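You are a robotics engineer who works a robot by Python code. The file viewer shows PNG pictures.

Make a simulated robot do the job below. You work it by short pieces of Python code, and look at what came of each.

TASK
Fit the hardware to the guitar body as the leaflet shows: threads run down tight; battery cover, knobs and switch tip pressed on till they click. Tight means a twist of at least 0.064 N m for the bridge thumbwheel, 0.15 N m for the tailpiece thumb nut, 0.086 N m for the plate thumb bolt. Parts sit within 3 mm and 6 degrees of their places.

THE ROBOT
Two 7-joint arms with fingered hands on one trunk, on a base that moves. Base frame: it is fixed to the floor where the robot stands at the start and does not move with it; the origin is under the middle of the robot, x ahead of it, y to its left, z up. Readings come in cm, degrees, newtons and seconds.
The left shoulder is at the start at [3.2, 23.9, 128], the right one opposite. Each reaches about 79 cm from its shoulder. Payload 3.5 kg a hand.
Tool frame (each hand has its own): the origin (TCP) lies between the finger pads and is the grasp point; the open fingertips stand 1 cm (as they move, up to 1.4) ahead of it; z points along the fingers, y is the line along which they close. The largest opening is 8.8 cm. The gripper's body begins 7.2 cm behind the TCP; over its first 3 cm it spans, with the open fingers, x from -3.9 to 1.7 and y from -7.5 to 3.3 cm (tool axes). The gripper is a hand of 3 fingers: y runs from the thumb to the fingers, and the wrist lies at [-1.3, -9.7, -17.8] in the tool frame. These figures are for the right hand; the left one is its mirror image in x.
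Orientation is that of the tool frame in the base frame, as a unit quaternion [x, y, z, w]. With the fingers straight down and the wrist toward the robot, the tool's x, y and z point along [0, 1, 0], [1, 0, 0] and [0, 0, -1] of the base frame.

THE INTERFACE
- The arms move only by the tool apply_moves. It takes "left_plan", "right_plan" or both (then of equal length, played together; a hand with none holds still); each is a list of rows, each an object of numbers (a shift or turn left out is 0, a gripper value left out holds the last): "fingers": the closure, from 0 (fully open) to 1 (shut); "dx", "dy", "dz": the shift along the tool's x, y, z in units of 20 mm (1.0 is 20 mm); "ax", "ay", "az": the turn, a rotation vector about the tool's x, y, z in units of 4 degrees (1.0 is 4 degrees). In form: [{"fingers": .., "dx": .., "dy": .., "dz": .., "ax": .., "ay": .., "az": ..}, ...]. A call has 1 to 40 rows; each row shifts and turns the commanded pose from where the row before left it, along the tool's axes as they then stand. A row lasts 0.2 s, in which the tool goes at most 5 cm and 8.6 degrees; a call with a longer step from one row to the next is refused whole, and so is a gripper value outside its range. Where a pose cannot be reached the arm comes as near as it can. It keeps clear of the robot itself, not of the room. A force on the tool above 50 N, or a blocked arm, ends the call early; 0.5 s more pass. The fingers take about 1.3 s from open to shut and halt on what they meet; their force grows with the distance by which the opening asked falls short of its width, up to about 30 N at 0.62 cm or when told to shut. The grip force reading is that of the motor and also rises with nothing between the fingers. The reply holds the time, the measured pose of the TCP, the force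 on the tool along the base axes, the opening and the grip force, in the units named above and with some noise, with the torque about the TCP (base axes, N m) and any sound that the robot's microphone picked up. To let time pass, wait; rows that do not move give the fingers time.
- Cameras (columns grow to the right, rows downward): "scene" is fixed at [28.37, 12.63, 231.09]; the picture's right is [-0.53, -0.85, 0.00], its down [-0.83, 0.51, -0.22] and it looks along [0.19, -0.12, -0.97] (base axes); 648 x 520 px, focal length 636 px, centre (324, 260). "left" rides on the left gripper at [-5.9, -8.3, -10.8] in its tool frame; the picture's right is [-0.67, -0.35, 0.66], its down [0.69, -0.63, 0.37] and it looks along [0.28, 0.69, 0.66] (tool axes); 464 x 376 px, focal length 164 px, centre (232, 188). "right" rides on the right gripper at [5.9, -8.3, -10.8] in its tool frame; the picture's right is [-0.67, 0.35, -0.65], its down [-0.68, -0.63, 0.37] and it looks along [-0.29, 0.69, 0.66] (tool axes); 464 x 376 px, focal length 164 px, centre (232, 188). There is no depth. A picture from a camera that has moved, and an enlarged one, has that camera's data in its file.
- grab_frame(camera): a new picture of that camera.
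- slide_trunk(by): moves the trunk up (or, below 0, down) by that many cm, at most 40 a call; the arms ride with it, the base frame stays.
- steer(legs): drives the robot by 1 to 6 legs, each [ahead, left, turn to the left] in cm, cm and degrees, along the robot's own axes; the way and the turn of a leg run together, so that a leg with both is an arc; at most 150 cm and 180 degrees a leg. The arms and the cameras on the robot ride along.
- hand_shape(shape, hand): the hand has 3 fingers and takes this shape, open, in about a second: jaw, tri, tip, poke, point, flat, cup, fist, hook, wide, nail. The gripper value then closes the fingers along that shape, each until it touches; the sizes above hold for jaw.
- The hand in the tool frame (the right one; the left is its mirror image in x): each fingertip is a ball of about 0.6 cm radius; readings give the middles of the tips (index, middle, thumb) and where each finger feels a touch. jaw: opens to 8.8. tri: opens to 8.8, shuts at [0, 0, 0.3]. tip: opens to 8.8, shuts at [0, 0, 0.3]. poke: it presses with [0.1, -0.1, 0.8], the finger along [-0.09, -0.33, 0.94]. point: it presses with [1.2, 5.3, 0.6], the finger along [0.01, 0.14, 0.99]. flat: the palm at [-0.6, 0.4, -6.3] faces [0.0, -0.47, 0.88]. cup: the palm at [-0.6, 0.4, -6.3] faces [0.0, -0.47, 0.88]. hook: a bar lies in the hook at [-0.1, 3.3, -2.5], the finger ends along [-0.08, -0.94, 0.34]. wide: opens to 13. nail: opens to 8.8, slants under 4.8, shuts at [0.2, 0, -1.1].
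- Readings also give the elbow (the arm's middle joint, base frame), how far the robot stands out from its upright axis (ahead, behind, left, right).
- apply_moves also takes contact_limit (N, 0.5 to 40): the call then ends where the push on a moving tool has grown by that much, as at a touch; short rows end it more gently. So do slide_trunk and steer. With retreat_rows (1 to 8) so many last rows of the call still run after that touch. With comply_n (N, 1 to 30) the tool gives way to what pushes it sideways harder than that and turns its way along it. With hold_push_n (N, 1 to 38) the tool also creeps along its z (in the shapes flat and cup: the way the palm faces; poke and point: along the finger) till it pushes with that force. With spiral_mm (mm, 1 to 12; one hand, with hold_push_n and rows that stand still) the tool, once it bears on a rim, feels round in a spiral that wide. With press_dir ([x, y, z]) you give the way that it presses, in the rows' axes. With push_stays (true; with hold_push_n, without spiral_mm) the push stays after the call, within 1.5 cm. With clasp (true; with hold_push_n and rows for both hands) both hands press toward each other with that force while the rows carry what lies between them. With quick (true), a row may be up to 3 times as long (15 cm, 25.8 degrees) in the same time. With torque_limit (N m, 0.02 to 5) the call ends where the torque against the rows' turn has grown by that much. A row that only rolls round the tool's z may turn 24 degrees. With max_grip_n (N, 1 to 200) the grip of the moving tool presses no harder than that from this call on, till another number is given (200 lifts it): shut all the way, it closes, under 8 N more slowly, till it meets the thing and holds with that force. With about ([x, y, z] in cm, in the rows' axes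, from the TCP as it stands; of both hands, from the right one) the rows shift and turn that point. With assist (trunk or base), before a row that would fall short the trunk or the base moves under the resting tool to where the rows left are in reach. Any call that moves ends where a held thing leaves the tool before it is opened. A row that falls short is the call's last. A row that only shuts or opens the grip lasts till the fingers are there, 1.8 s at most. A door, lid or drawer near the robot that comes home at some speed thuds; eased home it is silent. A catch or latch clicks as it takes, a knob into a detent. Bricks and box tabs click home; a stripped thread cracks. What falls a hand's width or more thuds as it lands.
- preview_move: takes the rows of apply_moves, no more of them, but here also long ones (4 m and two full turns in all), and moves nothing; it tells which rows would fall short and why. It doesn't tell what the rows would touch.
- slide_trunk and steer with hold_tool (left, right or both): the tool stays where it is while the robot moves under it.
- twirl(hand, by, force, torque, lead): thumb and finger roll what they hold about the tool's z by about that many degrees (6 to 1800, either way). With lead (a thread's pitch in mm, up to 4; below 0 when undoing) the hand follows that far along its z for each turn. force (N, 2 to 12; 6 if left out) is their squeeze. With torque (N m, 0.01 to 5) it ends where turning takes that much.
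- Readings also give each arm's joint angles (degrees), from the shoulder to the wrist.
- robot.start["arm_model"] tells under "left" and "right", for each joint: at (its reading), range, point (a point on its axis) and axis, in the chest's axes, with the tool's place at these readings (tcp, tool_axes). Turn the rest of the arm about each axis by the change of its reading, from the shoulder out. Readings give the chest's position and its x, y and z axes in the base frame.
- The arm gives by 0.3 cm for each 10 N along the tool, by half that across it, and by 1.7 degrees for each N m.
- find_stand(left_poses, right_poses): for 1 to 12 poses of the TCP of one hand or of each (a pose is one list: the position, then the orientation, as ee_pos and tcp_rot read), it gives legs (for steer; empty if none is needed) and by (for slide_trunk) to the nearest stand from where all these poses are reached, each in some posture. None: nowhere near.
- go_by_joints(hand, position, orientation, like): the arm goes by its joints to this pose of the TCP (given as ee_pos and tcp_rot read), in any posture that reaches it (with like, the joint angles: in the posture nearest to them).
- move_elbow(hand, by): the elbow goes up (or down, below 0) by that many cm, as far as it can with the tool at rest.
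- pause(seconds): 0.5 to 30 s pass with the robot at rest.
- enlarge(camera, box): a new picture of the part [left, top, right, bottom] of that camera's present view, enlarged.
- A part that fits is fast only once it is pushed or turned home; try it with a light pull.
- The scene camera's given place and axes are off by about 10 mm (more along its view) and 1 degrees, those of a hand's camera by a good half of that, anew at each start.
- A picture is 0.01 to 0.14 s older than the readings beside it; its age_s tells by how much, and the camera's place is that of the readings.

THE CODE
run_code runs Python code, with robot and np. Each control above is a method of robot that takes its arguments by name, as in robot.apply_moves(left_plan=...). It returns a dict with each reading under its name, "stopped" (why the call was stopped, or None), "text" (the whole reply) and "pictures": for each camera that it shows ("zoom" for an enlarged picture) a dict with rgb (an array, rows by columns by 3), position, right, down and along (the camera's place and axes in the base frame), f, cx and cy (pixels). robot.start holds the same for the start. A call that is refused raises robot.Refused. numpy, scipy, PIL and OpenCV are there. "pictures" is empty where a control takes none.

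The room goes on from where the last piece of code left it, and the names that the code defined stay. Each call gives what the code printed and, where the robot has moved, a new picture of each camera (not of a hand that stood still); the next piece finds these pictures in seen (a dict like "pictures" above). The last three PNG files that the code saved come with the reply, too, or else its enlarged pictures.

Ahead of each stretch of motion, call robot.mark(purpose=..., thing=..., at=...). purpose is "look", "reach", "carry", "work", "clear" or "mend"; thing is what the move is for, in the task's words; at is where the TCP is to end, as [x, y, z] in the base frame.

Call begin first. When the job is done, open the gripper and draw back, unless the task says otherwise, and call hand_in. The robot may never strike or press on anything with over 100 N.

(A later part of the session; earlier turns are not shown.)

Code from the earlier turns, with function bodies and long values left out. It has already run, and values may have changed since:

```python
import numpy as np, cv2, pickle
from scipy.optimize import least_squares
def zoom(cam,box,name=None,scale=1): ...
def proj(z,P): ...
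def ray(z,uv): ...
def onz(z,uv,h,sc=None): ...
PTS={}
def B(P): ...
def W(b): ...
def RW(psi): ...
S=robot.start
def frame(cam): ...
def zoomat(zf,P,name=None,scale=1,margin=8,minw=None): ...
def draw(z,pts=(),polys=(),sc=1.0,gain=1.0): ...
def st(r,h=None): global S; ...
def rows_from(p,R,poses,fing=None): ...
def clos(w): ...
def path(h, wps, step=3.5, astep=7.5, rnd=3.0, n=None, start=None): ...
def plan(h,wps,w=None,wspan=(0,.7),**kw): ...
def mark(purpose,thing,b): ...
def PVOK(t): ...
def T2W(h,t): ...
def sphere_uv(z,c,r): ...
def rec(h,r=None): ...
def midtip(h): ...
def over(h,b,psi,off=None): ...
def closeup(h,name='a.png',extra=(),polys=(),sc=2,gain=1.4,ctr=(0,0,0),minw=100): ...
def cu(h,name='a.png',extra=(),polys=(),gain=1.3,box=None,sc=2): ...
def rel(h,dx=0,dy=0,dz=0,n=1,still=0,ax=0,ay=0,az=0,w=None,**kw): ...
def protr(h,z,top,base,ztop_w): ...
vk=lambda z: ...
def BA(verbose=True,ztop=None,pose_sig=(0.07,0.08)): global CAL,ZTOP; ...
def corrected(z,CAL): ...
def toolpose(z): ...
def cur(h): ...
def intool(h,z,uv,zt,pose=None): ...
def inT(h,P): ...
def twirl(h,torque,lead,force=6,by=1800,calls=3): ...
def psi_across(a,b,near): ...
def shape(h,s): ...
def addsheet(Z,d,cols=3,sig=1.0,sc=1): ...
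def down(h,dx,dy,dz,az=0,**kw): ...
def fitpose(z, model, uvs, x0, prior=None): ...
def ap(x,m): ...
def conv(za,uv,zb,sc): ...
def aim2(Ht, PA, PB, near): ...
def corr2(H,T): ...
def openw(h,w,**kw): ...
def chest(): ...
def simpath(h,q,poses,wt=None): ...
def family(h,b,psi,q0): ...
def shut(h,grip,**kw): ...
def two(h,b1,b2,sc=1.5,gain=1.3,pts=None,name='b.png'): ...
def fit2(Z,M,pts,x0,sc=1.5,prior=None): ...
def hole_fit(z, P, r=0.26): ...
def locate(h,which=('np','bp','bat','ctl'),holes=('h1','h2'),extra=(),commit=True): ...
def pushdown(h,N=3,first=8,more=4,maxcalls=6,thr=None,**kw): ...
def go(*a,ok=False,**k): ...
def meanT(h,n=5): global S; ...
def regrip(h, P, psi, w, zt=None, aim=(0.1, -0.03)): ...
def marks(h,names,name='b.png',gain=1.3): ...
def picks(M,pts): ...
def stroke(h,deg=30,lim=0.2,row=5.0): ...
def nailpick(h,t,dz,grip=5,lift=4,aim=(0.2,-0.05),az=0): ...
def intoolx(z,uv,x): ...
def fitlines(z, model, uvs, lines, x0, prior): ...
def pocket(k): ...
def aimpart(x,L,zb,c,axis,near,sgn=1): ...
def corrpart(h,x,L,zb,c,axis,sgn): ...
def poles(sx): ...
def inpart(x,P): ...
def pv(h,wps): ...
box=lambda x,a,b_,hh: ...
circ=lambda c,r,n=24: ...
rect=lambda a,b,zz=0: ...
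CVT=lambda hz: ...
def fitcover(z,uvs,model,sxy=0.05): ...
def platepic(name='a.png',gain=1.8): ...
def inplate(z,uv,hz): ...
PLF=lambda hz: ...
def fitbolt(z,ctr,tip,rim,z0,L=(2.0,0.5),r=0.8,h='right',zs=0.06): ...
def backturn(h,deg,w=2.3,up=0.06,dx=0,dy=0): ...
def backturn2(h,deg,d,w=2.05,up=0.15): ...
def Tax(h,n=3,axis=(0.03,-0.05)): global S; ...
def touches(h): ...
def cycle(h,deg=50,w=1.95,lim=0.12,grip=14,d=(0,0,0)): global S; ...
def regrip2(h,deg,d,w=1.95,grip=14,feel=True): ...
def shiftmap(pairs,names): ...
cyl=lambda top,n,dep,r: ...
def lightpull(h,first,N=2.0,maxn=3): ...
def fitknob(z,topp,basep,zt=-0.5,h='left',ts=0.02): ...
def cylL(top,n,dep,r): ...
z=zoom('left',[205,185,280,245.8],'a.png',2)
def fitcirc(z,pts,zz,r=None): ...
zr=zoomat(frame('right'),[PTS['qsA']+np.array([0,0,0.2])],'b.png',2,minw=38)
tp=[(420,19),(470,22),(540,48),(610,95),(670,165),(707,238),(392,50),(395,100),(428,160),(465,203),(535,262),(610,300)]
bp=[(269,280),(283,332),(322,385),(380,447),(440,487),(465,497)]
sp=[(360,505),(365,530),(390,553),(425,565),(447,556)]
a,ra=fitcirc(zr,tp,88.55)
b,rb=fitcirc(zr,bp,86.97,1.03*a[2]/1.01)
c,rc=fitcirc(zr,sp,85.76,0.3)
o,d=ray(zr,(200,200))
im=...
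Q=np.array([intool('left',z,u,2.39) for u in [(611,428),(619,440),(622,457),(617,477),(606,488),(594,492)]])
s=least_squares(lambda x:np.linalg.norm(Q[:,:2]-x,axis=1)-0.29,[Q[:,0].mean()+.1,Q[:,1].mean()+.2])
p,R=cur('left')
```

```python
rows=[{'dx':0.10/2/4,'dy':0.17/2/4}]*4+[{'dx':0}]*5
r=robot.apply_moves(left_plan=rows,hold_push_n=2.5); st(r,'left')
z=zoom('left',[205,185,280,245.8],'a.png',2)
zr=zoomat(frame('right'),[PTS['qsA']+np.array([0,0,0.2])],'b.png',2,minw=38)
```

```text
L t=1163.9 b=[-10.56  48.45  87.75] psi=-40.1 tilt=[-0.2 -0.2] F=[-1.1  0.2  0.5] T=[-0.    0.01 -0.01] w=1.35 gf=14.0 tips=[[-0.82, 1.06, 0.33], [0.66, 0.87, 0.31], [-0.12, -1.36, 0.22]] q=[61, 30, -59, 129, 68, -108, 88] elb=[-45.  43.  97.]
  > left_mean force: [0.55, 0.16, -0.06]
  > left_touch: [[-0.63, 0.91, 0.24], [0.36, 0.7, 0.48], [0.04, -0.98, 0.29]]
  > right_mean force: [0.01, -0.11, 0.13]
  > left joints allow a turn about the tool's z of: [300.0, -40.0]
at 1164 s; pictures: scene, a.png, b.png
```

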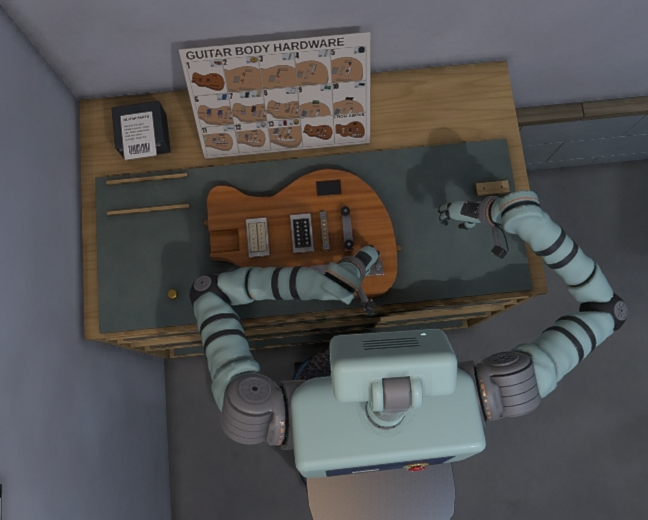

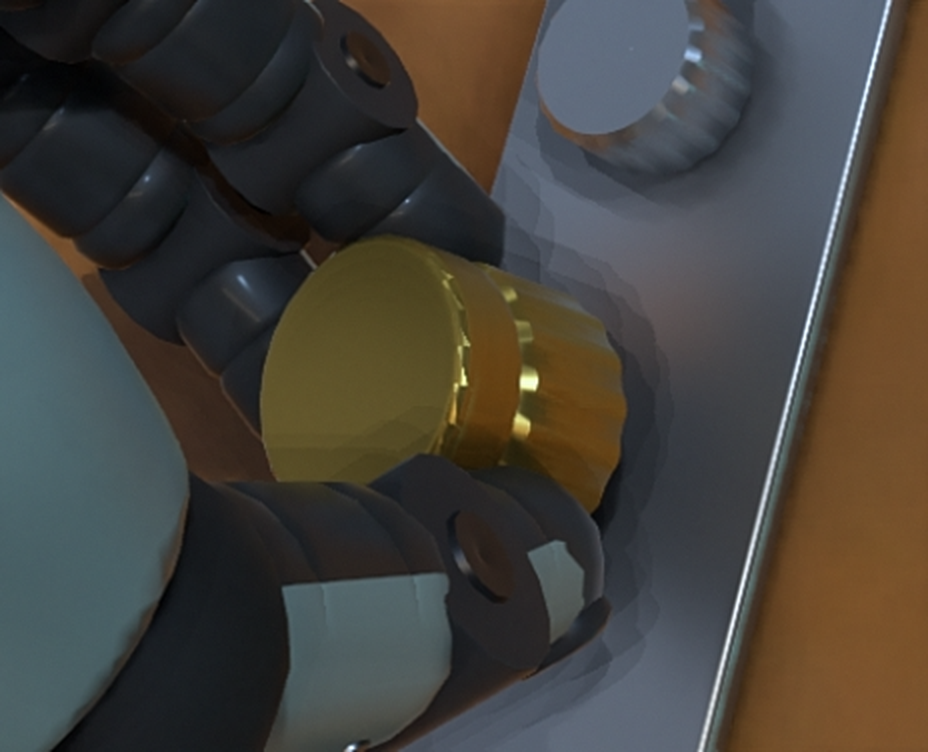

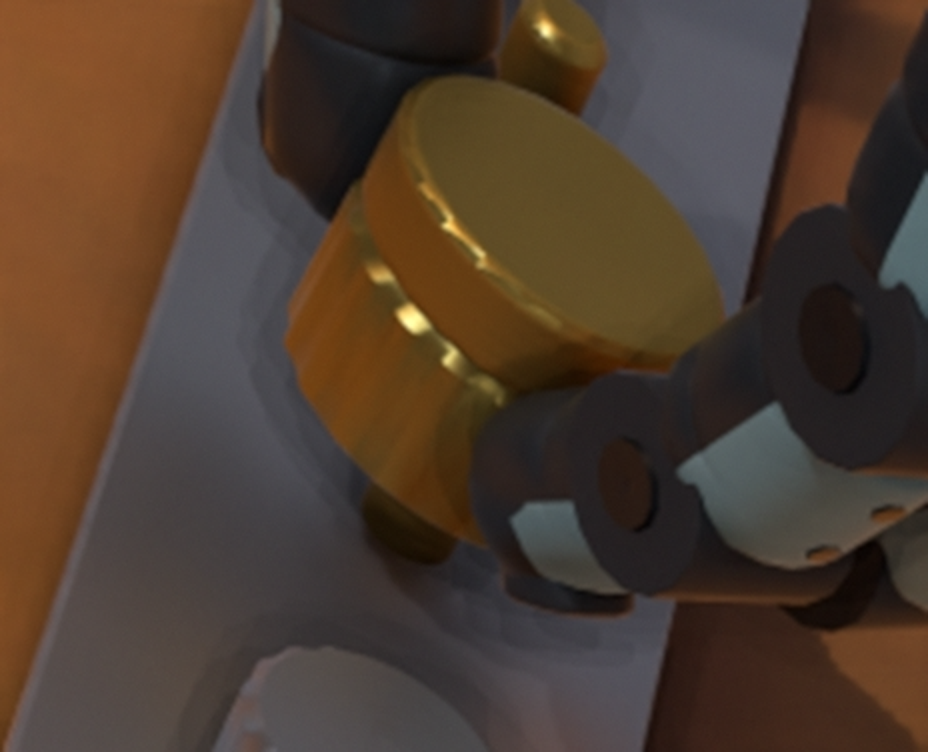

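```python
r=robot.apply_moves(left_plan=[{'dx':0}]*6,hold_push_n=4); st(r,'left')
r=robot.apply_moves(left_plan=[{'dx':0}]*6,hold_push_n=12); st(r,'left')
z=zoom('left',[205,185,280,245.8],'a.png',2)
zr=zoomat(frame('right'),[PTS['qsA']+np.array([0,0,0.2])],'b.png',2,minw=38)
```

```text
L t=1165.6 b=[-10.54  48.44  87.04] psi=-40.0 tilt=[-0.1  0. ] F=[-0.3  2.7  1.2] T=[ 0.04  0.04 -0.01] w=1.35 gf=13.9 tips=[[-0.82, 1.06, 0.33], [0.66, 0.87, 0.31], [-0.12, -1.36, 0.22]] q=[60, 30, -60, 128, 67, -107, 87] elb=[-45.  43.  97.]
  > left_mean force: [1.59, 0.13, 0.07]
  > left_touch: [[-0.53, 0.86, 0.19], [0.38, 0.74, 0.59], [0.02, -1.01, 0.06]]
  > right_mean force: [-0.18, 0.05, 0.04]
  > left joints allow a turn about the tool's z of: [300.0, -40.0]
L t=1166.9 b=[-10.35  48.39  86.87] psi=-40.1 tilt=[-0.   0.2] F=[-0.2  4.4 12.1] T=[ 0.09  0.01 -0.03] w=1.42 gf=13.8 tips=[[-0.78, 1.12, 0.13], [0.71, 0.86, 0.2], [-0.12, -1.36, 0.22]] q=[59, 30, -60, 128, 66, -106, 87] elb=[-45.  43.  97.]
  > left_mean force: [2.32, -0.75, 8.05]
  > left_touch: [[-0.5, 0.92, 0.22], [0.45, 0.73, 0.54], [-0.07, -1.06, 0.22]]
  > right_mean force: [-0.21, -0.04, -0.11]
  > left joints allow a turn about the tool's z of: [300.0, -40.0]
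  > heard: snap
at 1167 s; pictures: scene, left, a.png, b.png
```

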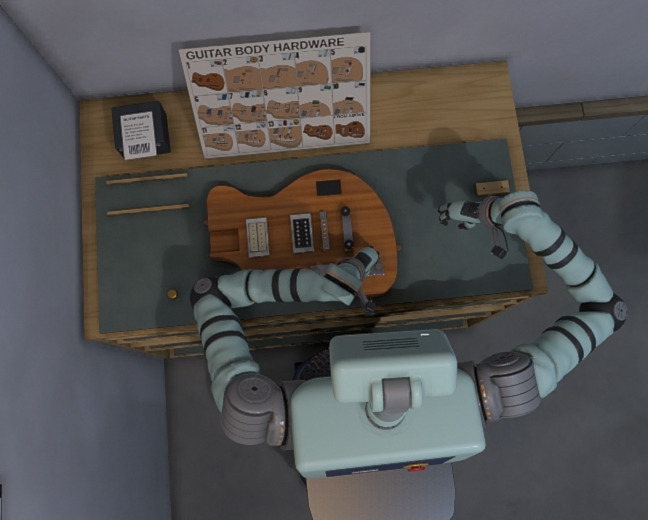

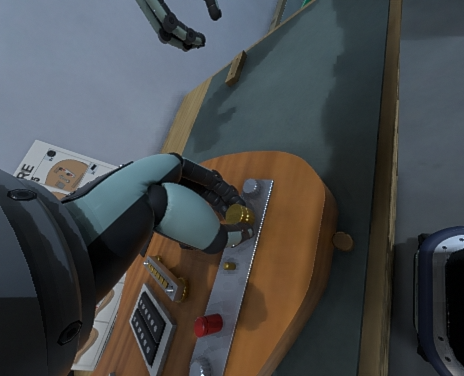

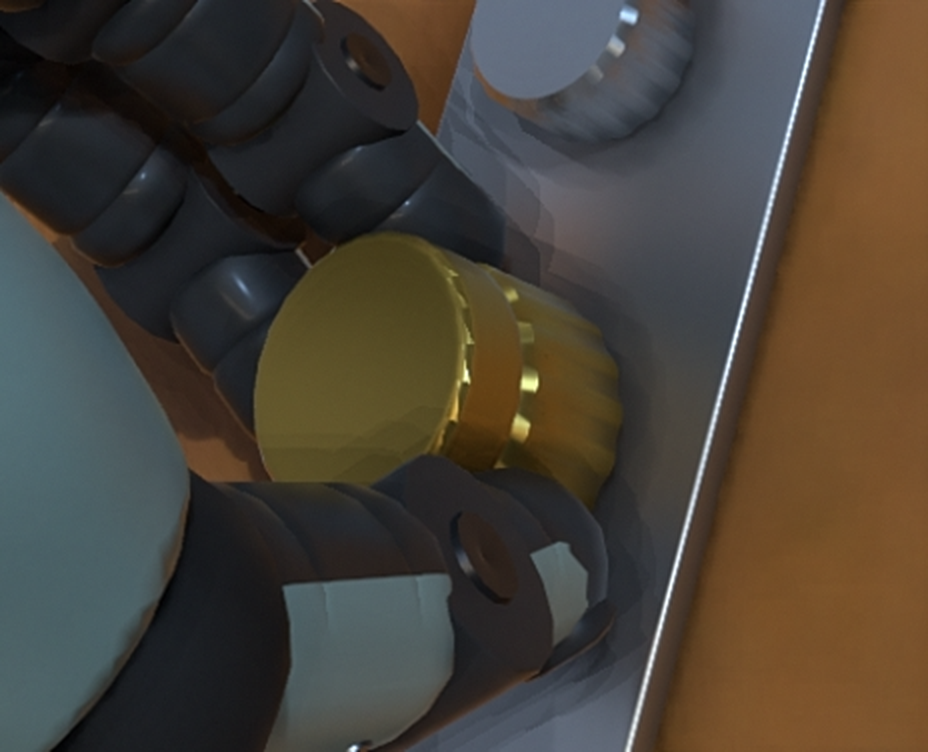

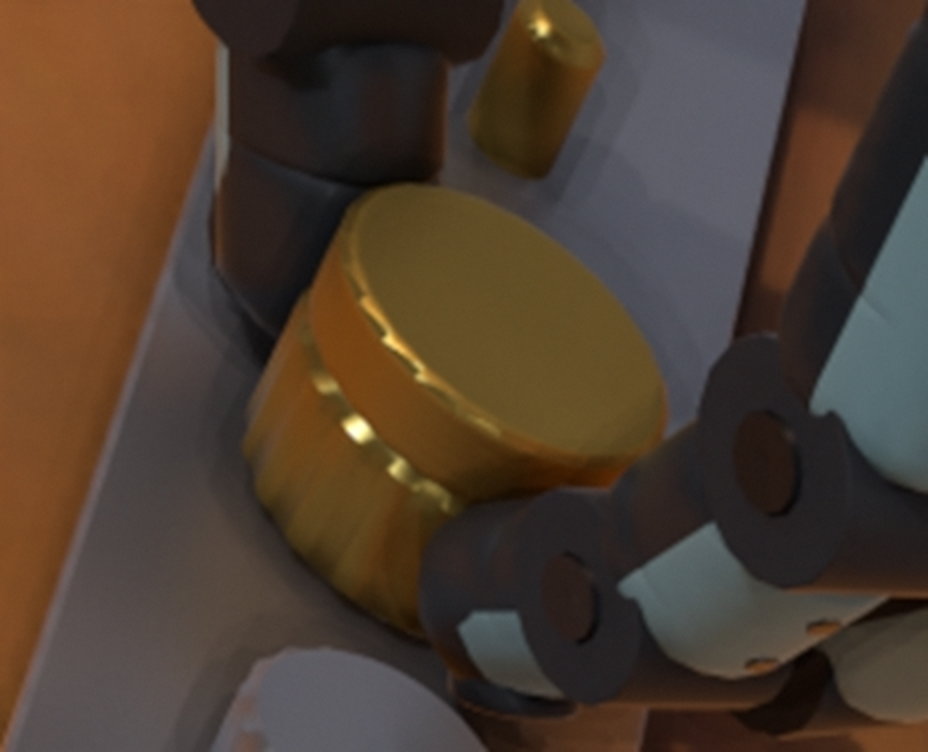

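```python
r=lightpull('left',0.45,1.5)
zr=zoomat(frame('right'),[PTS['qsA']+np.array([0,0,0.2])],'b.png',2,minw=38)
```

```text
L t=1167.8 b=[-10.43  48.25  86.88] psi=-40.1 tilt=[-0.1  0.1] F=[0.4 2.6 0.6] T=[ 0.06 -0.01 -0.01] w=1.37 gf=14.2 tips=[[-0.8, 1.08, 0.2], [0.71, 0.86, 0.2], [-0.12, -1.36, 0.22]] q=[59, 30, -60, 128, 66, -106, 87] elb=[-45.  43.  97.]
  > left_mean force: [2.21, -0.96, 1.37]
  > left_touch: [[-0.53, 0.92, 0.2], [0.41, 0.73, 0.61], [-0.11, -0.92, 0.19]]
  > right_mean force: [-0.35, -0.07, 0.24]
  > left joints allow a turn about the tool's z of: [300.0, -40.0]
L t=1168.7 b=[-10.43  48.25  86.9 ] psi=-40.1 tilt=[-0.1  0. ] F=[-1.9  2.7 -0.6] T=[0.04 0.02 0.  ] w=1.37 gf=13.4 tips=[[-0.8, 1.08, 0.2], [0.71, 0.86, 0.2], [-0.12, -1.36, 0.22]] q=[59, 30, -60, 128, 66, -107, 87] elb=[-45.  43.  97.]
  > left_mean force: [3.19, -0.46, -0.12]
  > left_touch: [[-0.55, 0.82, 0.17], [0.43, 0.74, 0.66], [-0.15, -1.0, 0.16]]
  > right_mean force: [0.02, -0.05, 0.07]
  > left joints allow a turn about the tool's z of: [300.0, -40.0]
L t=1169.6 b=[-10.43  48.23  86.92] psi=-40.1 tilt=[-0.2 -0. ] F=[-1.8  3.6 -3.2] T=[0.08 0.02 0.01] w=1.36 gf=13.7 tips=[[-0.8, 1.08, 0.2], [0.71, 0.86, 0.2], [-0.12, -1.36, 0.22]] q=[60, 30, -60, 128, 67, -107, 87] elb=[-45.  43.  97.]
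  > left_mean force: [3.62, -0.19, -2.95]
  > left_touch: [[-0.62, 0.94, 0.18], [0.39, 0.62, 0.62], [-0.05, -0.93, 0.23]]
  > right_mean force: [0.23, 0.71, -0.01]
  > left joints allow a turn about the tool's z of: [300.0, -40.0]
pull [3.62, -0.19, -2.95] [48.32, -10.78, 86.86]
at 1170 s; pictures: scene, b.png
```

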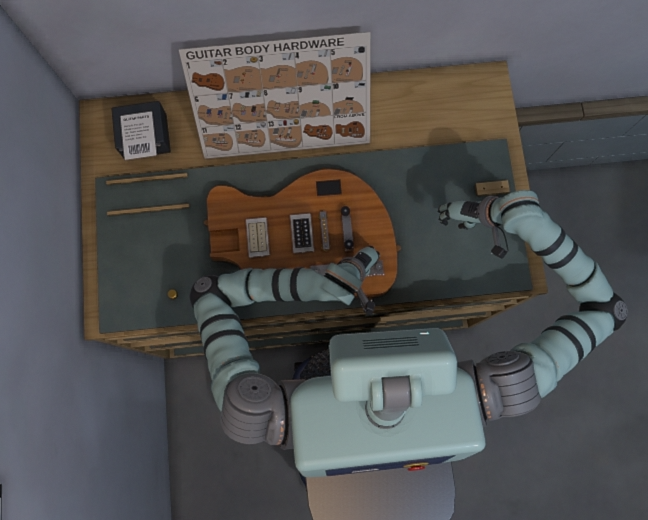

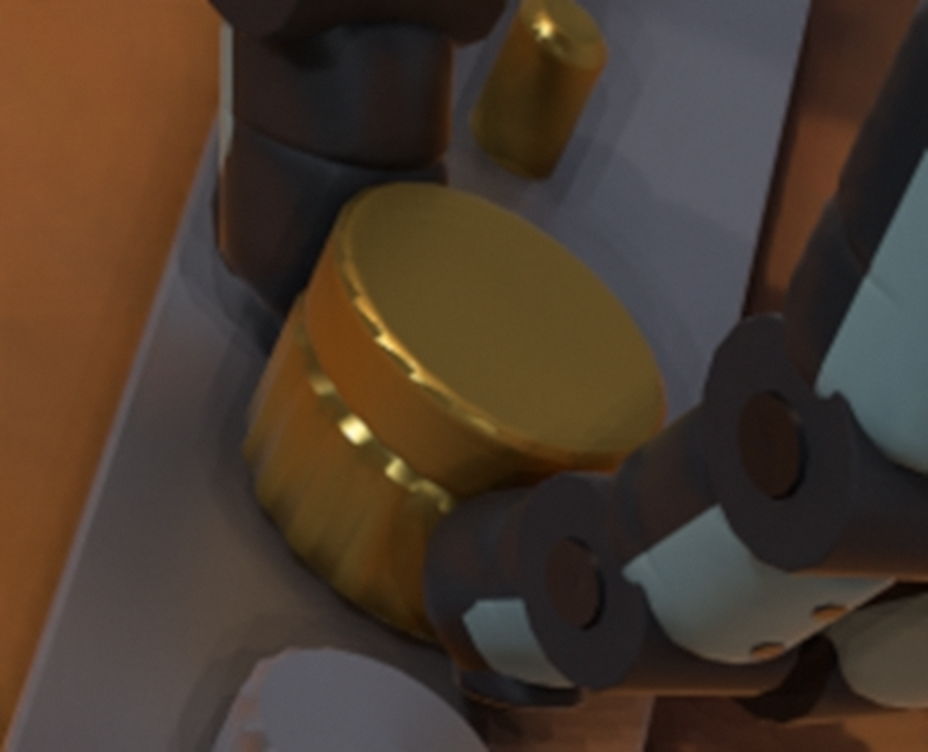

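```python
zs=zoomat(frame('scene'),[PTS['knobN']],'b.png',1)
print(B(PTS['knobN']),proj(zs,[PTS['knobN']]))
print({k:B(v).round(2) for k,v in PTS.items() if 'knob' in k or k.startswith('qs')})
```

```text
[-56.444  47.405  82.935] [[323.753 260.169]]
{'knobF': array([-44.71,  76.42,  82.92]), 'knobN': array([-56.44,  47.41,  82.93]), 'qsA': array([-10.39,  48.17,  86.97]), 'qsB': array([-14.53,  48.25,  86.85]), 'qsC': array([-18.85,  48.37,  87.26])}
at 1170 s; pictures: b.png
```

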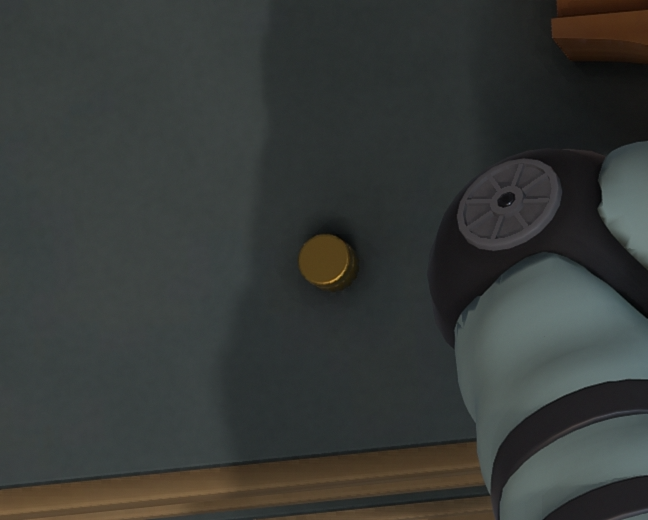

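```python
q0=np.array(S['left_joint angles'],float) if 'left_joint angles' in S else None
print(q0)
for ps in (-40,-20,0,15):
    wp=[(-10.4,48.3,92,-40)]+[(-10.4-46*t,48.3-0.9*t,92,-40+(ps+40)*t) for t in np.linspace(.1,1,10)]+[(-56.4,47.4,88,ps),(-56.4,47.4,82.55,ps)]
    out=simpath('left',q0,[(W(w[:3]),RW(w[3])) for w in wp])
    print(ps,[o[1] for o in out]); 
    for o in (out[5],out[10],out[-1]): print('   ',np.round(o[0]),o[2].round(0),o[3].round(0))
    pv('left',[(-10.4,48.3,92,-40),(-56.4,47.4,92,ps),(-56.4,47.4,82.55,ps)])
```

```text
[  60.    30.5  -60.2  128.9   67.  -107.2   87.9]
-40 [True, True, True, False, False, False, True, True, True, True, True, True, True]
    [  23.   27.    7.  142.  111. -146.   59.] [-50.  28.  86.] [-41.  42. 110.]
    [  13.   37.   44.  118.  133. -150.   27.] [-56.  22.  89.] [-64.  41. 110.]
    [  16.   17.   50.  113.  120. -159.   12.] [-47.  23.  84.] [-64.  41. 100.]
(-56.4, 47.4, 82.55, -40) 12 every row is in reach
-20 [True, True, True, False, False, False, False, True, True, True, True, True, True]
    [  24.   21.    7.  142.  114. -162.   76.] [-47.  28.  85.] [-40.  42. 109.]
    [-17.  65.  35. 124. 104. -84.  18.] [-65.  11. 102.] [-61.  39. 110.]
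    [-14.  53.  24. 120.  90. -78.   8.] [-62.  10.  96.] [-61.  39. 100.]
(-56.4, 47.4, 82.55, -20) 12 left hand would fall short: row 4, 5, 6, 7 (row 4: joint 4, 6 at its end (1 is at the shoulder); short by 0.8 cm and 0.0 degrees; another posture of the arm reaches the last pose; with assist the robot looks for a place from which the rows are in reach)
0 [True, True, True, False, False, False, False, True, True, True, True, True, True]
    [  24.   23.    2.  142.  108. -162.   87.] [-48.  29.  86.] [-39.  42. 109.]
    [-53.  88.  48. 129.  82. -51.  49.] [-66.  11. 116.] [-58.  38. 110.]
    [-40.  97.  15. 125.  50. -34.  67.] [-67.  16. 116.] [-58.  38. 100.]
(-56.4, 47.4, 82.55, 0) 12 left hand would fall short: row 4, 5, 6, 7, 8, 9, 10, 11 (row 4: joint 4, 6 at its end (1 is at the shoulder); short by 1.9 cm and 2.0 degrees; another posture of the arm reaches the last pose; with assist the robot looks for a place from which the rows are in reach)
15 [True, True, True, False, False, False, False, False, True, True, True, True, True]
    [  25.   27.   -3.  142.  105. -162.   98.] [-50.  29.  87.] [-37.  42. 109.]
    [-44.  88.  42. 133.  75. -66.  75.] [-67.  12. 115.] [-55.  38. 110.]
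    [-30.  94.   8. 129.  47. -52.  89.] [-67.  16. 114.] [-55.  38. 100.]
(-56.4, 47.4, 82.55, 15) 12 left hand would fall short: row 4, 5, 6, 7, 8, 9, 10, 11, 12 (row 4: joint 4, 6 at its end (1 is at the shoulder); short by 2.7 cm and 3.0 degrees; another posture of the arm reaches the last pose; with assist the robot looks for a place from which the rows are in reach)
at 1170 s; pictures: scene
```

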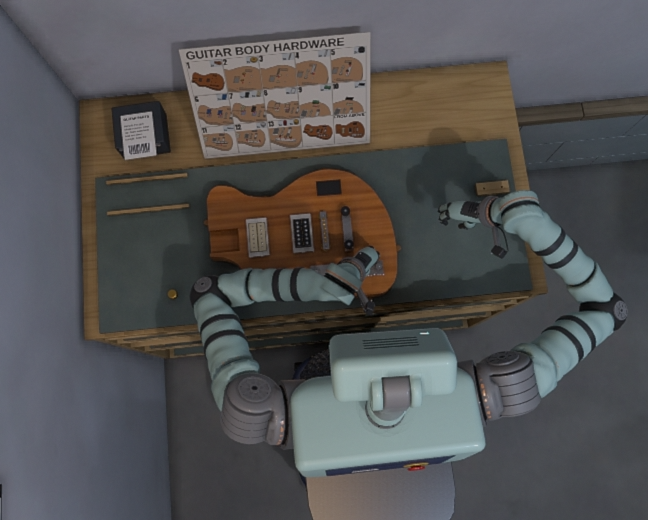

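```python
for vm,ps in ((54,-40),(57,-40),(55,-25)):
    wp=[(-10.4,48.3,91.5,-40)]+[(-10.4-46*t,48.3-0.9*t+(vm-48)*np.sin(np.pi*t),91.5,-40+(ps+40)*t) for t in np.linspace(.1,1,10)]+[(-56.4,47.4,88,ps),(-56.4,47.4,82.55,ps)]
    out=simpath('left',q0,[(W(w[:3]),RW(w[3])) for w in wp])
    print(vm,ps,[o[1] for o in out]); 
    for o in (out[3],out[5],out[7],out[10],out[-1]): print('   ',np.round(o[0]),o[2].round(0),o[3].round(0))
    pv('left',[(-10.4,48.3,91.5,-40),(-25,vm-1,91.5,-40),(-42,vm-1,91.5,(ps-40)/2),(-56.4,47.4,89,ps),(-56.4,47.4,82.55,ps)])
```

```text
54 -40 [True, True, True, True, True, True, True, True, True, True, True, True, True]
    [ 51.  55. -38. 134.  82. -94.  64.] [-57.  38. 101.] [-31.  46. 109.]
    [ 37.  70. -24. 132.  89. -80.  43.] [-63.  31. 104.] [-41.  47. 109.]
    [ 13.  84.  -5. 128. 100. -65.  20.] [-67.  23. 109.] [-50.  46. 109.]
    [-25.  78.  33. 115. 122. -71. -13.] [-67.  12. 108.] [-64.  41. 109.]
    [-18.  71.  16. 111. 111. -63. -21.] [-66.  12. 104.] [-64.  41. 100.]
(-56.4, 47.4, 82.55, -40) 12 every row is in reach
57 -40 [True, True, True, True, True, True, True, True, True, True, True, True, True]
    [ 52.  54. -38. 129.  83. -93.  60.] [-57.  38. 101.] [-31.  49. 109.]
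    [ 40.  67. -26. 125.  90. -81.  40.] [-62.  32. 103.] [-41.  50. 109.]
    [ 21.  80. -10. 123. 101. -69.  19.] [-66.  25. 107.] [-50.  48. 109.]
    [-24.  78.  33. 115. 122. -71. -13.] [-67.  12. 108.] [-64.  41. 109.]
    [-18.  71.  16. 111. 111. -64. -21.] [-66.  12. 104.] [-64.  41. 100.]
(-56.4, 47.4, 82.55, -40) 12 every row is in reach
55 -25 [True, True, True, True, True, True, True, True, True, True, True, True, True]
    [ 52.  55. -39. 134.  81. -97.  70.] [-57.  38. 101.] [-31.  47. 109.]
    [ 39.  69. -26. 132.  85. -83.  54.] [-63.  31. 103.] [-40.  47. 109.]
    [ 16.  84.  -8. 130.  91. -66.  36.] [-67.  23. 109.] [-48.  46. 109.]
    [-29.  77.  36. 121. 108. -65.   6.] [-66.  11. 109.] [-62.  39. 109.]
    [-22.  71.  18. 117.  95. -56.  -1.] [-66.  11. 104.] [-62.  39. 100.]
(-56.4, 47.4, 82.55, -25) 12 every row is in reach
at 1170 s; pictures: scene
```

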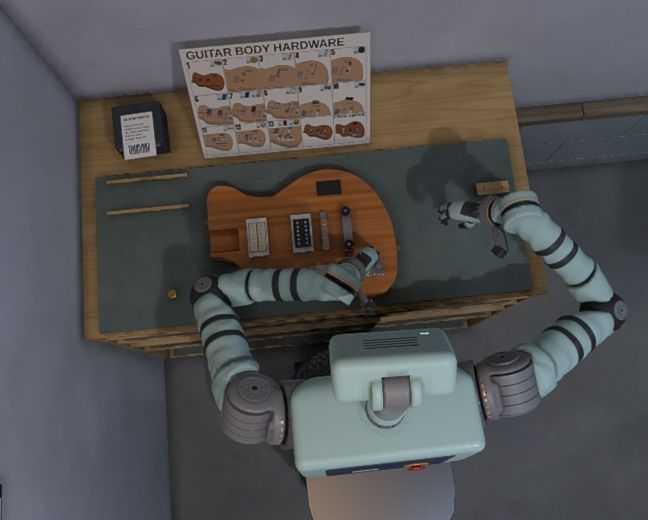

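```python
mark('clear','first knob',[-10.45,48.4,90.5])
openw('left',2.7)
b0=B(cur('left')[0]); print(b0)
go('left',[(b0[0],b0[1],89.3,-40)],n=2)
mark('reach','second knob',[-56.44,47.41,85])
r=go('left',[(b0[0]-1.5,b0[1]+.6,91.5,-40),(-25,53,91.8,-40),(-42,53,91.5,-40),(-55.5,47.9,88.5,-40),(-56.44,47.41,85,-40)],w=3.4,wspan=(.05,.4))
z=zoom('left',[205,185,295,258],'a.png',2)
```

```text
L t=1172.0 b=[-10.49  48.38  86.91] psi=-40.2 tilt=[ 0. -0.] F=[0.3 0.5 0.9] T=[-0.04 -0.01  0.02] w=2.69 gf=0.1 tips=[[-0.69, 1.88, 0.41], [0.65, 1.9, 0.36], [0.11, -1.99, 0.22]] q=[59, 30, -60, 128, 66, -106, 87] elb=[-45.  43.  97.]
  > left_mean force: [0.21, 0.44, -0.45]
  > right_mean force: [0.09, 0.15, 0.19]
  > left joints allow a turn about the tool's z of: [300.0, -40.0]
[-10.491  48.378  86.907]
L t=1172.7 b=[-10.33  48.45  89.53] psi=-39.6 tilt=[-0.1 -0.1] F=[-0.2  0.5  0.3] T=[-0.01  0.02  0.02] w=2.64 gf=0.0 tips=[[-0.69, 1.88, 0.41], [0.65, 1.9, 0.36], [0.11, -1.99, 0.22]] q=[63, 30, -58, 130, 73, -110, 91] elb=[-45.  44.  99.]
  > left joints allow a turn about the tool's z of: [160.0, -40.0]
L t=1177.1 b=[-56.48  47.31  84.92] psi=-40.1 tilt=[-0.1 -0.2] F=[ 0.3  0.8 -0.3] T=[-0.    0.03  0.02] w=3.28 gf=0.1 tips=[[-0.66, 2.35, 0.37], [0.72, 2.27, 0.42], [0.04, -2.36, 0.15]] q=[-18, 71, 19, 112, 112, -67, -18] elb=[-66.  12. 105.]
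  > left joints allow a turn about the tool's z of: [230.0, -110.0]
at 1177 s; pictures: scene, left, a.png
```

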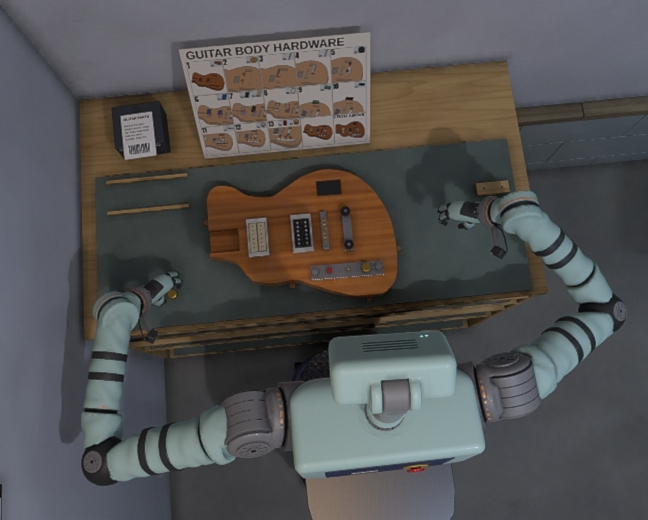

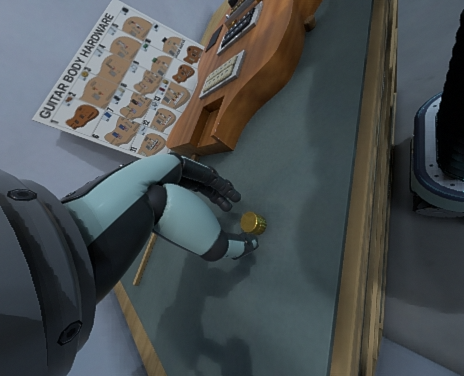

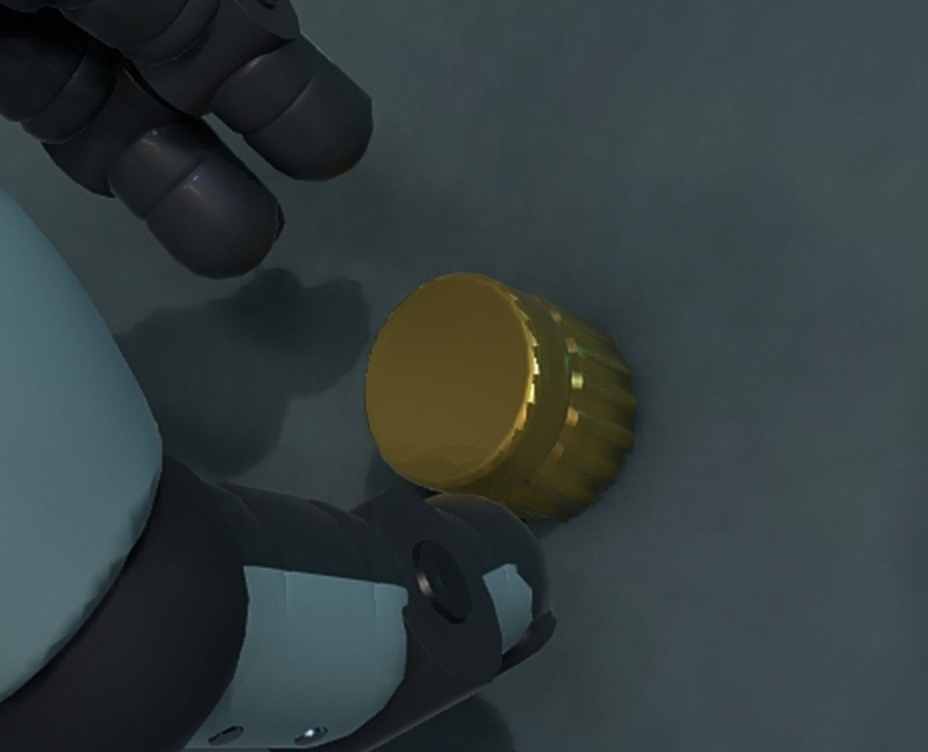

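```python
a,ra=fitcirc(z,[(460,272),(500,284),(527,325),(535,370),(525,420),(490,468),(440,491),(395,470),(366,405),(378,338),(420,287)],82.97)
print(B(np.r_[a[:2],83.05]),a[2],ra); t=inT('left',np.r_[a[:2],83.05]); print(t)
zs=zoomat(frame('scene'),[PTS['qNL'],PTS['qFR'],PTS['qNR'],PTS['qFL']],'b.png',1)
im=draw(zs,pts=proj(zs,[PTS['qsB'],PTS['qNL'],PTS['qFR'],PTS['qNR'],PTS['qFL']]),sc=1.5); im.save('b.png')
```

```text
[-56.453  47.495  83.05 ] 1.010833626545859 [ 1.4  1.  -1.2 -1.1 -0.4  0.2  2.  -0.2 -1.1 -0.8  0.3]
[0.096 0.166 1.87 ]
at 1177 s; pictures: b.png
```

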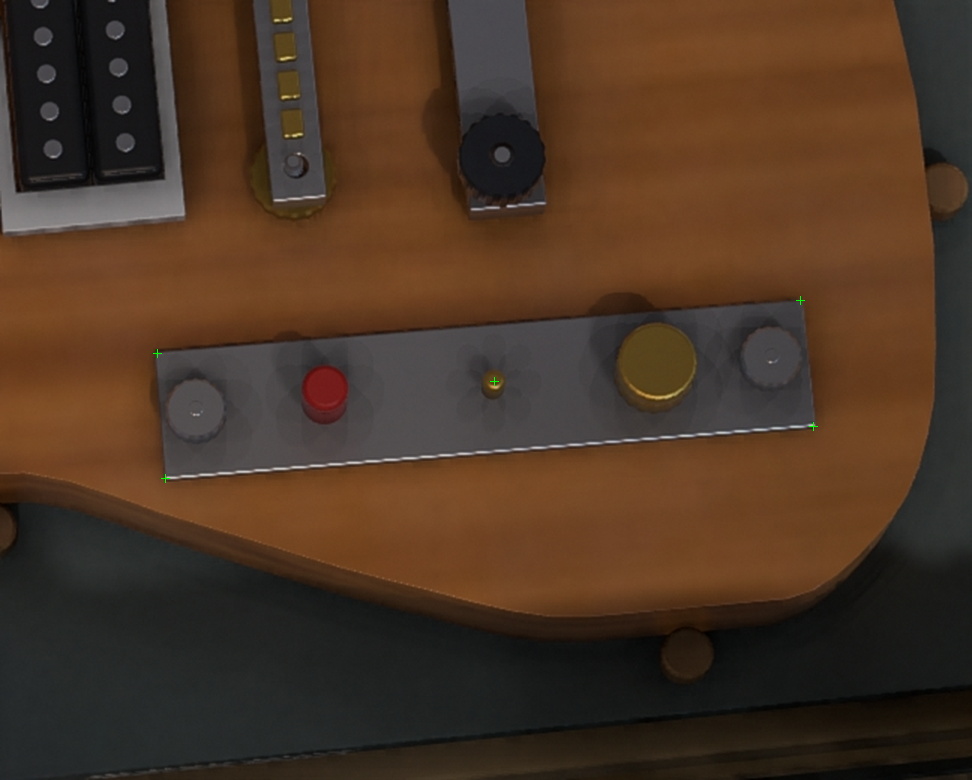

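```python
mark('reach','second knob',[-56.45,47.5,82.6])
down('left',t[0]+0.03,t[1]+0.0,t[2]+0.42,contact_limit=4)
r=shut('left',16)
z=zoom('left',[205,185,280,245.8],'a.png',2)
```

```text
L t=1178.5 b=[-56.46  47.5   82.56] psi=-40.0 tilt=[-0.1 -0.1] F=[ 0.   0.  -0.5] T=[-0.02 -0.01 -0.02] w=3.28 gf=0.0 tips=[[-0.66, 2.35, 0.37], [0.72, 2.27, 0.42], [0.04, -2.36, 0.15]] q=[-16, 69, 15, 110, 110, -65, -20] elb=[-66.  12. 103.]
  > left joints allow a turn about the tool's z of: [230.0, -110.0]
L t=1180.2 b=[-56.47  47.49  82.56] psi=-40.0 tilt=[-0.1 -0.1] F=[-0.2 -0.8 -1. ] T=[ 0.01 -0.   -0.01] w=1.37 gf=12.1 tips=[[-0.71, 1.13, 0.28], [0.74, 1.04, 0.31], [0.13, -1.48, 0.1]] q=[-16, 69, 15, 110, 110, -65, -20] elb=[-66.  12. 103.]
  > left_mean force: [0.25, 0.12, 0.14]
  > left_touch: [[-0.54, 0.71, 0.36], [0.48, 0.7, 0.19], [0.03, -1.15, 0.16]]
  > right_mean force: [0.1, -0.02, 0.01]
  > left joints allow a turn about the tool's z of: [230.0, -110.0]
at 1180 s; pictures: scene, left, a.png
```

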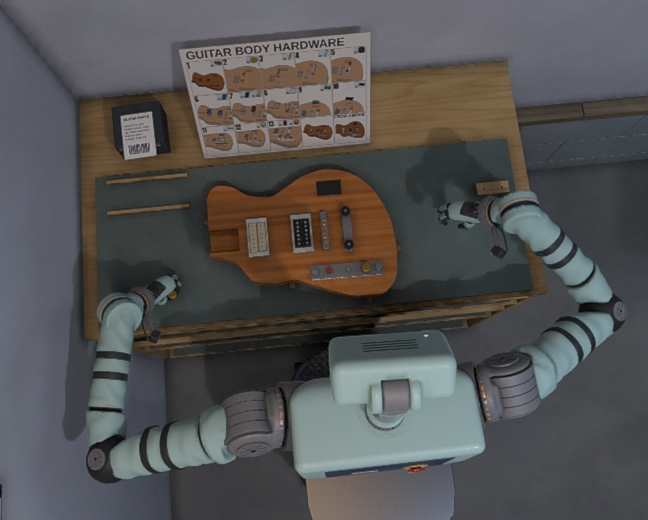

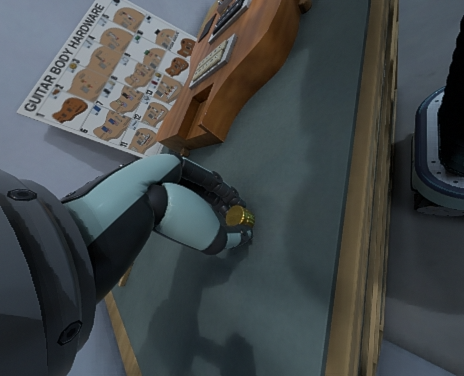

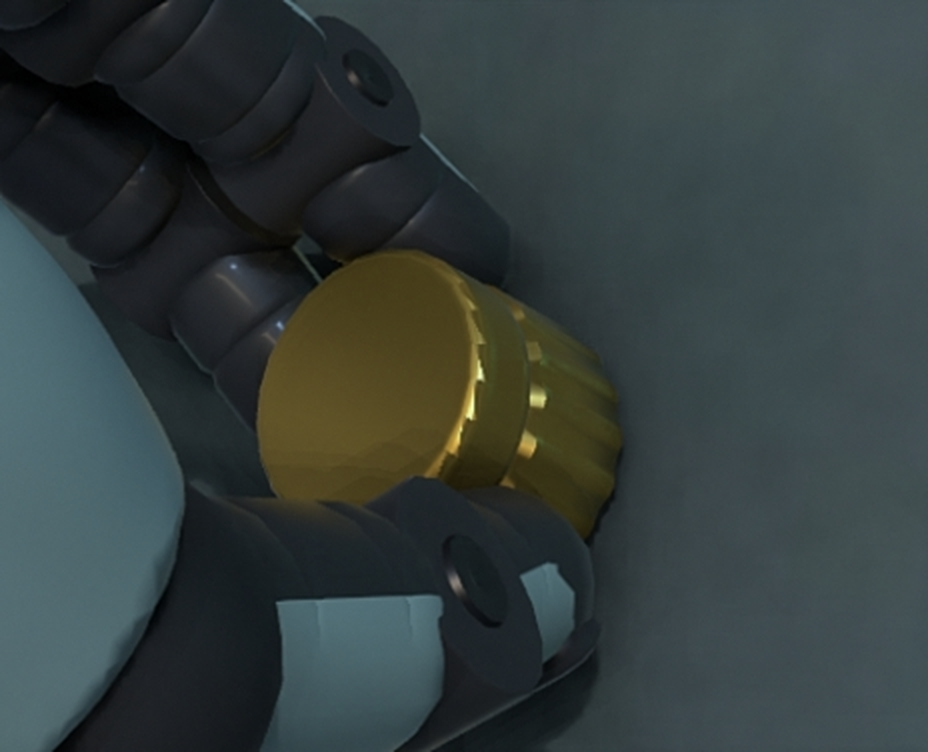

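```python
print('seated ref');fitknob(z,[(385,232),(420,240),(450,275),(465,330),(465,385),(443,448),(264,460),(254,400),(268,330),(315,262)],[(600,325),(617,365),(622,412),(614,465),(598,502)])
print('now');top,nb,rr=fitknob(z,[(395,250),(430,256),(462,285),(479,340),(478,395),(452,455),(268,480),(257,420),(272,350),(320,283)],[(603,365),(618,400),(623,440),(612,495),(592,532)])
```

```text
seated ref
top [-0.091  0.022 -0.62 ] tilt [-2.001 -0.419] r [1.026 1.146] base [-0.151  0.01   1.079] [ 0.5  0.8 -0.7 -1.6 -0.2  0.4 -0.6  0.1  1.   0.7 -0.7 -0.   0.5  1.3  1.4 -2.   0.5  3.9 -1.7 -0.4]
now
top [-0.079 -0.098 -0.589] tilt [ 1.018 -2.007] r [1.028 1.097] base [-0.049 -0.158  1.109] [ 0.1  0.6  0.4 -0.4  0.2 -1.3 -0.7  0.2  0.9  0.3 -2.  -0.5  1.   1.7  1.3 -1.5  0.6  2.2  0.9 -1.8]
at 1180 s; pictures: none, as the robot has not moved
```

```python
mark('carry','second knob',[-14.46,48.53,88.7])
b0=B(cur('left')[0])
go('left',[(b0[0],b0[1],84.2,-40)],n=2)
r=go('left',[(-55.5,48,89,-40),(-42,53,92,-40),(-26,52.5,92.3,-40),(-15,48.7,91.8,-40),(-14.46,48.53,89.0,-40)],still=1)
z=zoom('left',[205,185,280,245.8],'a.png',2)
zr=zoomat(frame('right'),[PTS['qsB']+np.array([0,0,0.8])],'b.png',2,minw=42)
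```

```text
L t=1181.2 b=[-56.37  47.45  84.37] psi=-40.1 tilt=[0.  0.3] F=[ 0.5 -0.4 -1. ] T=[-0.02 -0.02  0.01] w=1.2 gf=15.4 tips=[[-0.79, 1.13, 0.43], [0.78, 0.99, 0.21], [-0.02, -1.44, 0.2]] q=[-18, 71, 18, 112, 112, -66, -19] elb=[-66.  12. 104.]
  > left_touch: [[-0.64, 0.93, 0.24], [0.54, 0.6, 0.24], [-0.04, -1.07, 0.21]]
  > left joints allow a turn about the tool's z of: [230.0, -110.0]
L t=1185.6 b=[-14.58  48.74  88.94] psi=-40.0 tilt=[ 0.1 -0.1] F=[-0.9 -0.6  0. ] T=[-0.03  0.03 -0.01] w=1.11 gf=15.4 tips=[[-0.7, 0.98, 0.36], [0.69, 0.94, 0.25], [-0.02, -1.44, 0.2]] q=[60, 39, -56, 134, 71, -104, 85] elb=[-49.  42.  99.]
  > left_touch: [[-0.66, 0.77, 0.26], [0.48, 0.57, 0.17], [-0.04, -1.05, 0.15]]
  > left joints allow a turn about the tool's z of: [300.0, -40.0]
at 1186 s; pictures: scene, left, a.png, b.png
```

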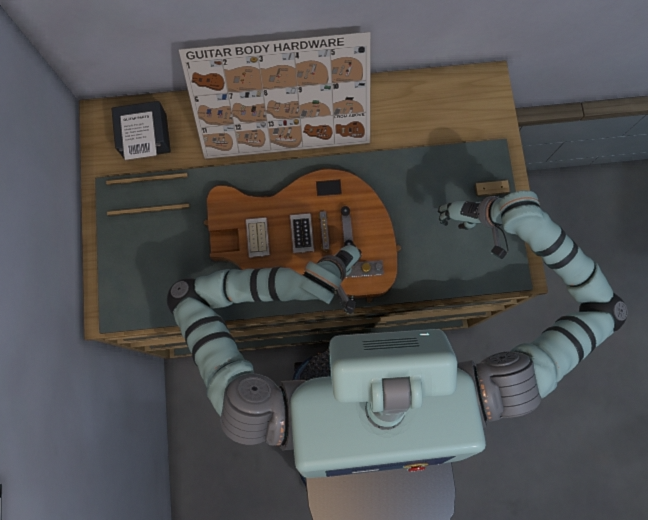

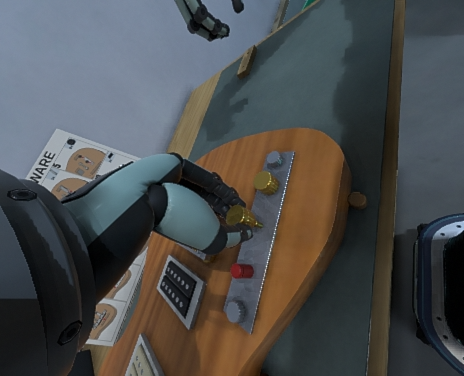

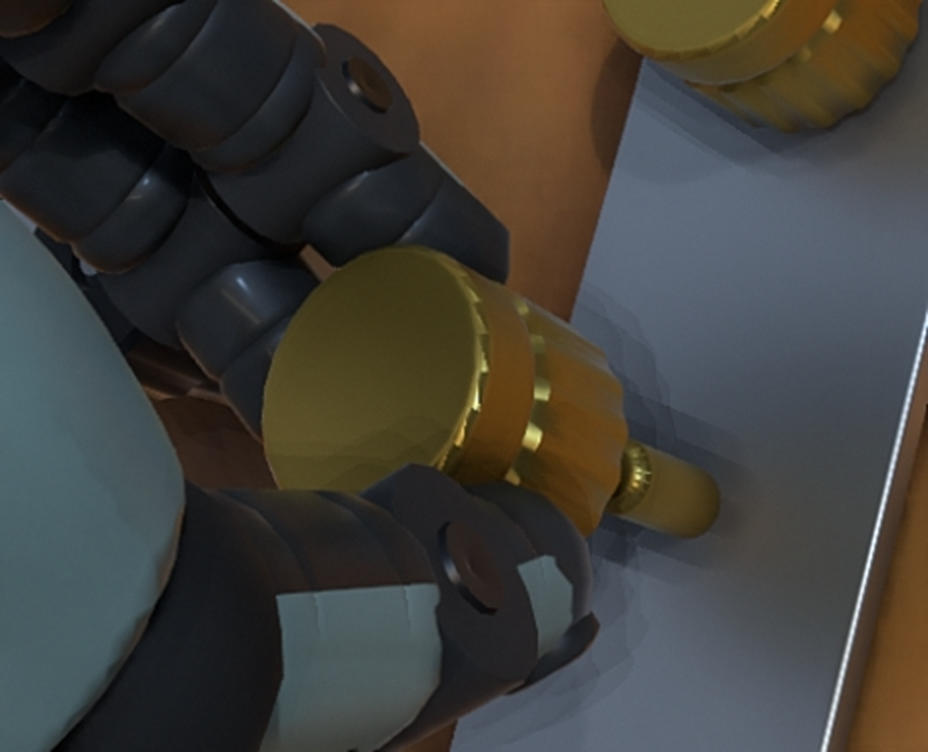

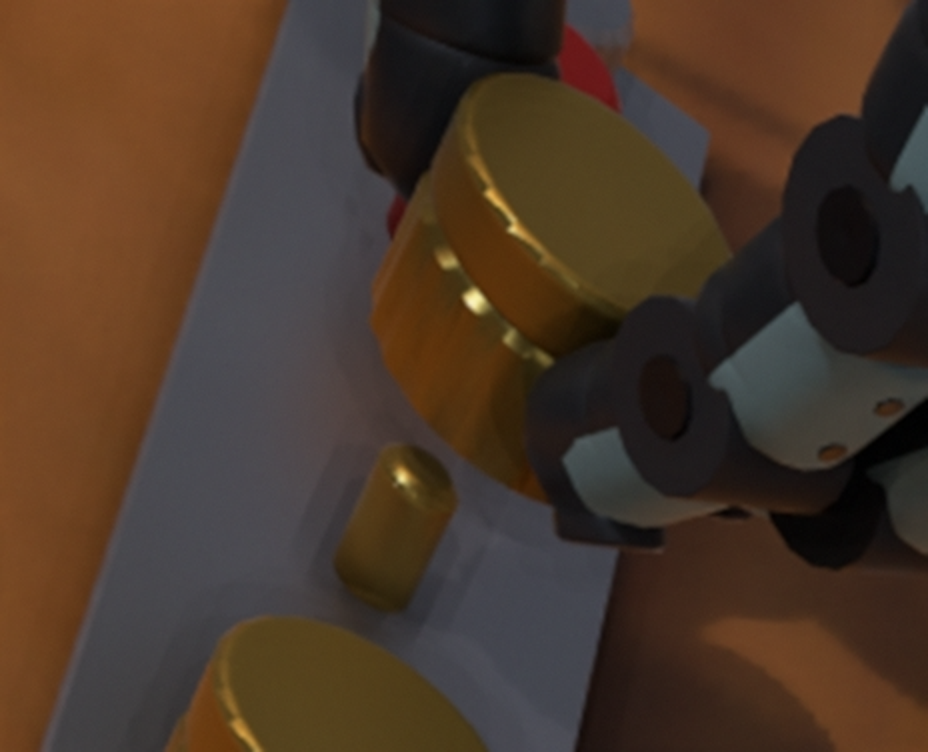

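```python
top,nb,rr=fitknob(z,[(400,246),(437,253),(468,285),(484,340),(481,395),(456,450),(272,475),(262,420),(276,345),(322,280)],[(608,365),(623,398),(628,437),(617,490),(597,525)])
bot=top+1.7*nb
zb=B(cur('left')[0])[2]
Q=np.array([intool('left',z,u,zb-85.76) for u in [(708,472),(720,497),(715,520),(700,535),(685,538)]])
s=least_squares(lambda x:np.linalg.norm(Q[:,:2]-x,axis=1)-0.29,[Q[:,0].mean()+.1,Q[:,1].mean()+.2]); print('shaft foot in tool',s.x,s.fun.round(2))
p,R=cur('left'); Ut=R.T@(W([1,0,0])-W([0,0,0])); Vt=R.T@(W([0,1,0])-W([0,0,0]))
d=s.x-bot[:2]; print('left: du,dv',d@Ut[:2],d@Vt[:2])
zk=zb-bot[2]
a,ra=fitcirc(zr,[(505,73),(550,80),(610,108),(675,165),(725,238),(468,100),(470,150),(495,205),(545,265),(610,315)],zk+1.6)
b,rb=fitcirc(zr,[(372,315),(385,365),(420,415),(470,462),(520,490),(545,500)],zk,1.03*a[2]/1.01)
c,rc=fitcirc(zr,[(334,565),(342,587),(362,603),(388,611),(405,606)],85.76,0.29)
print(B(np.r_[a[:2],0]),a[2],ra); print(B(np.r_[b[:2],0]),b[2],rb); print(B(np.r_[c[:2],0]),c[2],rc)
print('right: shaft - base',B(np.r_[c[:2],0])-B(np.r_[b[:2],0]),'shaft - top',B(np.r_[c[:2],0])-B(np.r_[a[:2],0]))
im=draw(zr,polys=[proj(zr,circ(np.r_[a[:2],zk+1.6],a[2])),proj(zr,circ(np.r_[b[:2],zk],b[2])),proj(zr,circ(np.r_[c[:2],85.76],c[2])),proj(zr,circ(np.r_[c[:2],86.9],c[2]))],sc=2,gain=1.4); im.save('b.png')
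```

```text
top [-0.126 -0.095 -0.591] tilt [ 1.001 -1.908] r [1.024 1.097] base [-0.097 -0.152  1.108] [ 0.   0.7  0.2 -0.2  0.2 -1.4 -0.5 -0.2  1.1  0.5 -2.5 -0.3  1.4  1.9  1.  -1.5  0.5  2.2  0.9 -1.7]
shaft foot in tool [-0.333 -0.333] [-0. -0.  0.  0. -0.]
left: du,dv 0.06466799839979495 -0.29137709010309887
[-14.495  48.63    0.   ] 1.0996171345928873 [ 0.2  1.7  3.4  0.5 -4.4 -2.5 -2.6 -0.2  1.8  2.1]
[-14.485  48.577   0.   ] 1.0932301606994448 [-2.1  0.3  1.4  1.8 -0.8 -1.9 -1.4]
[-14.455  48.253   0.   ] 0.2802590164544322 [-0.8  0.8  0.2 -0.9  0.3 -0.5]
right: shaft - base [ 0.029 -0.324  0.   ] shaft - top [ 0.04  -0.377  0.   ]
at 1186 s; pictures: b.png
```

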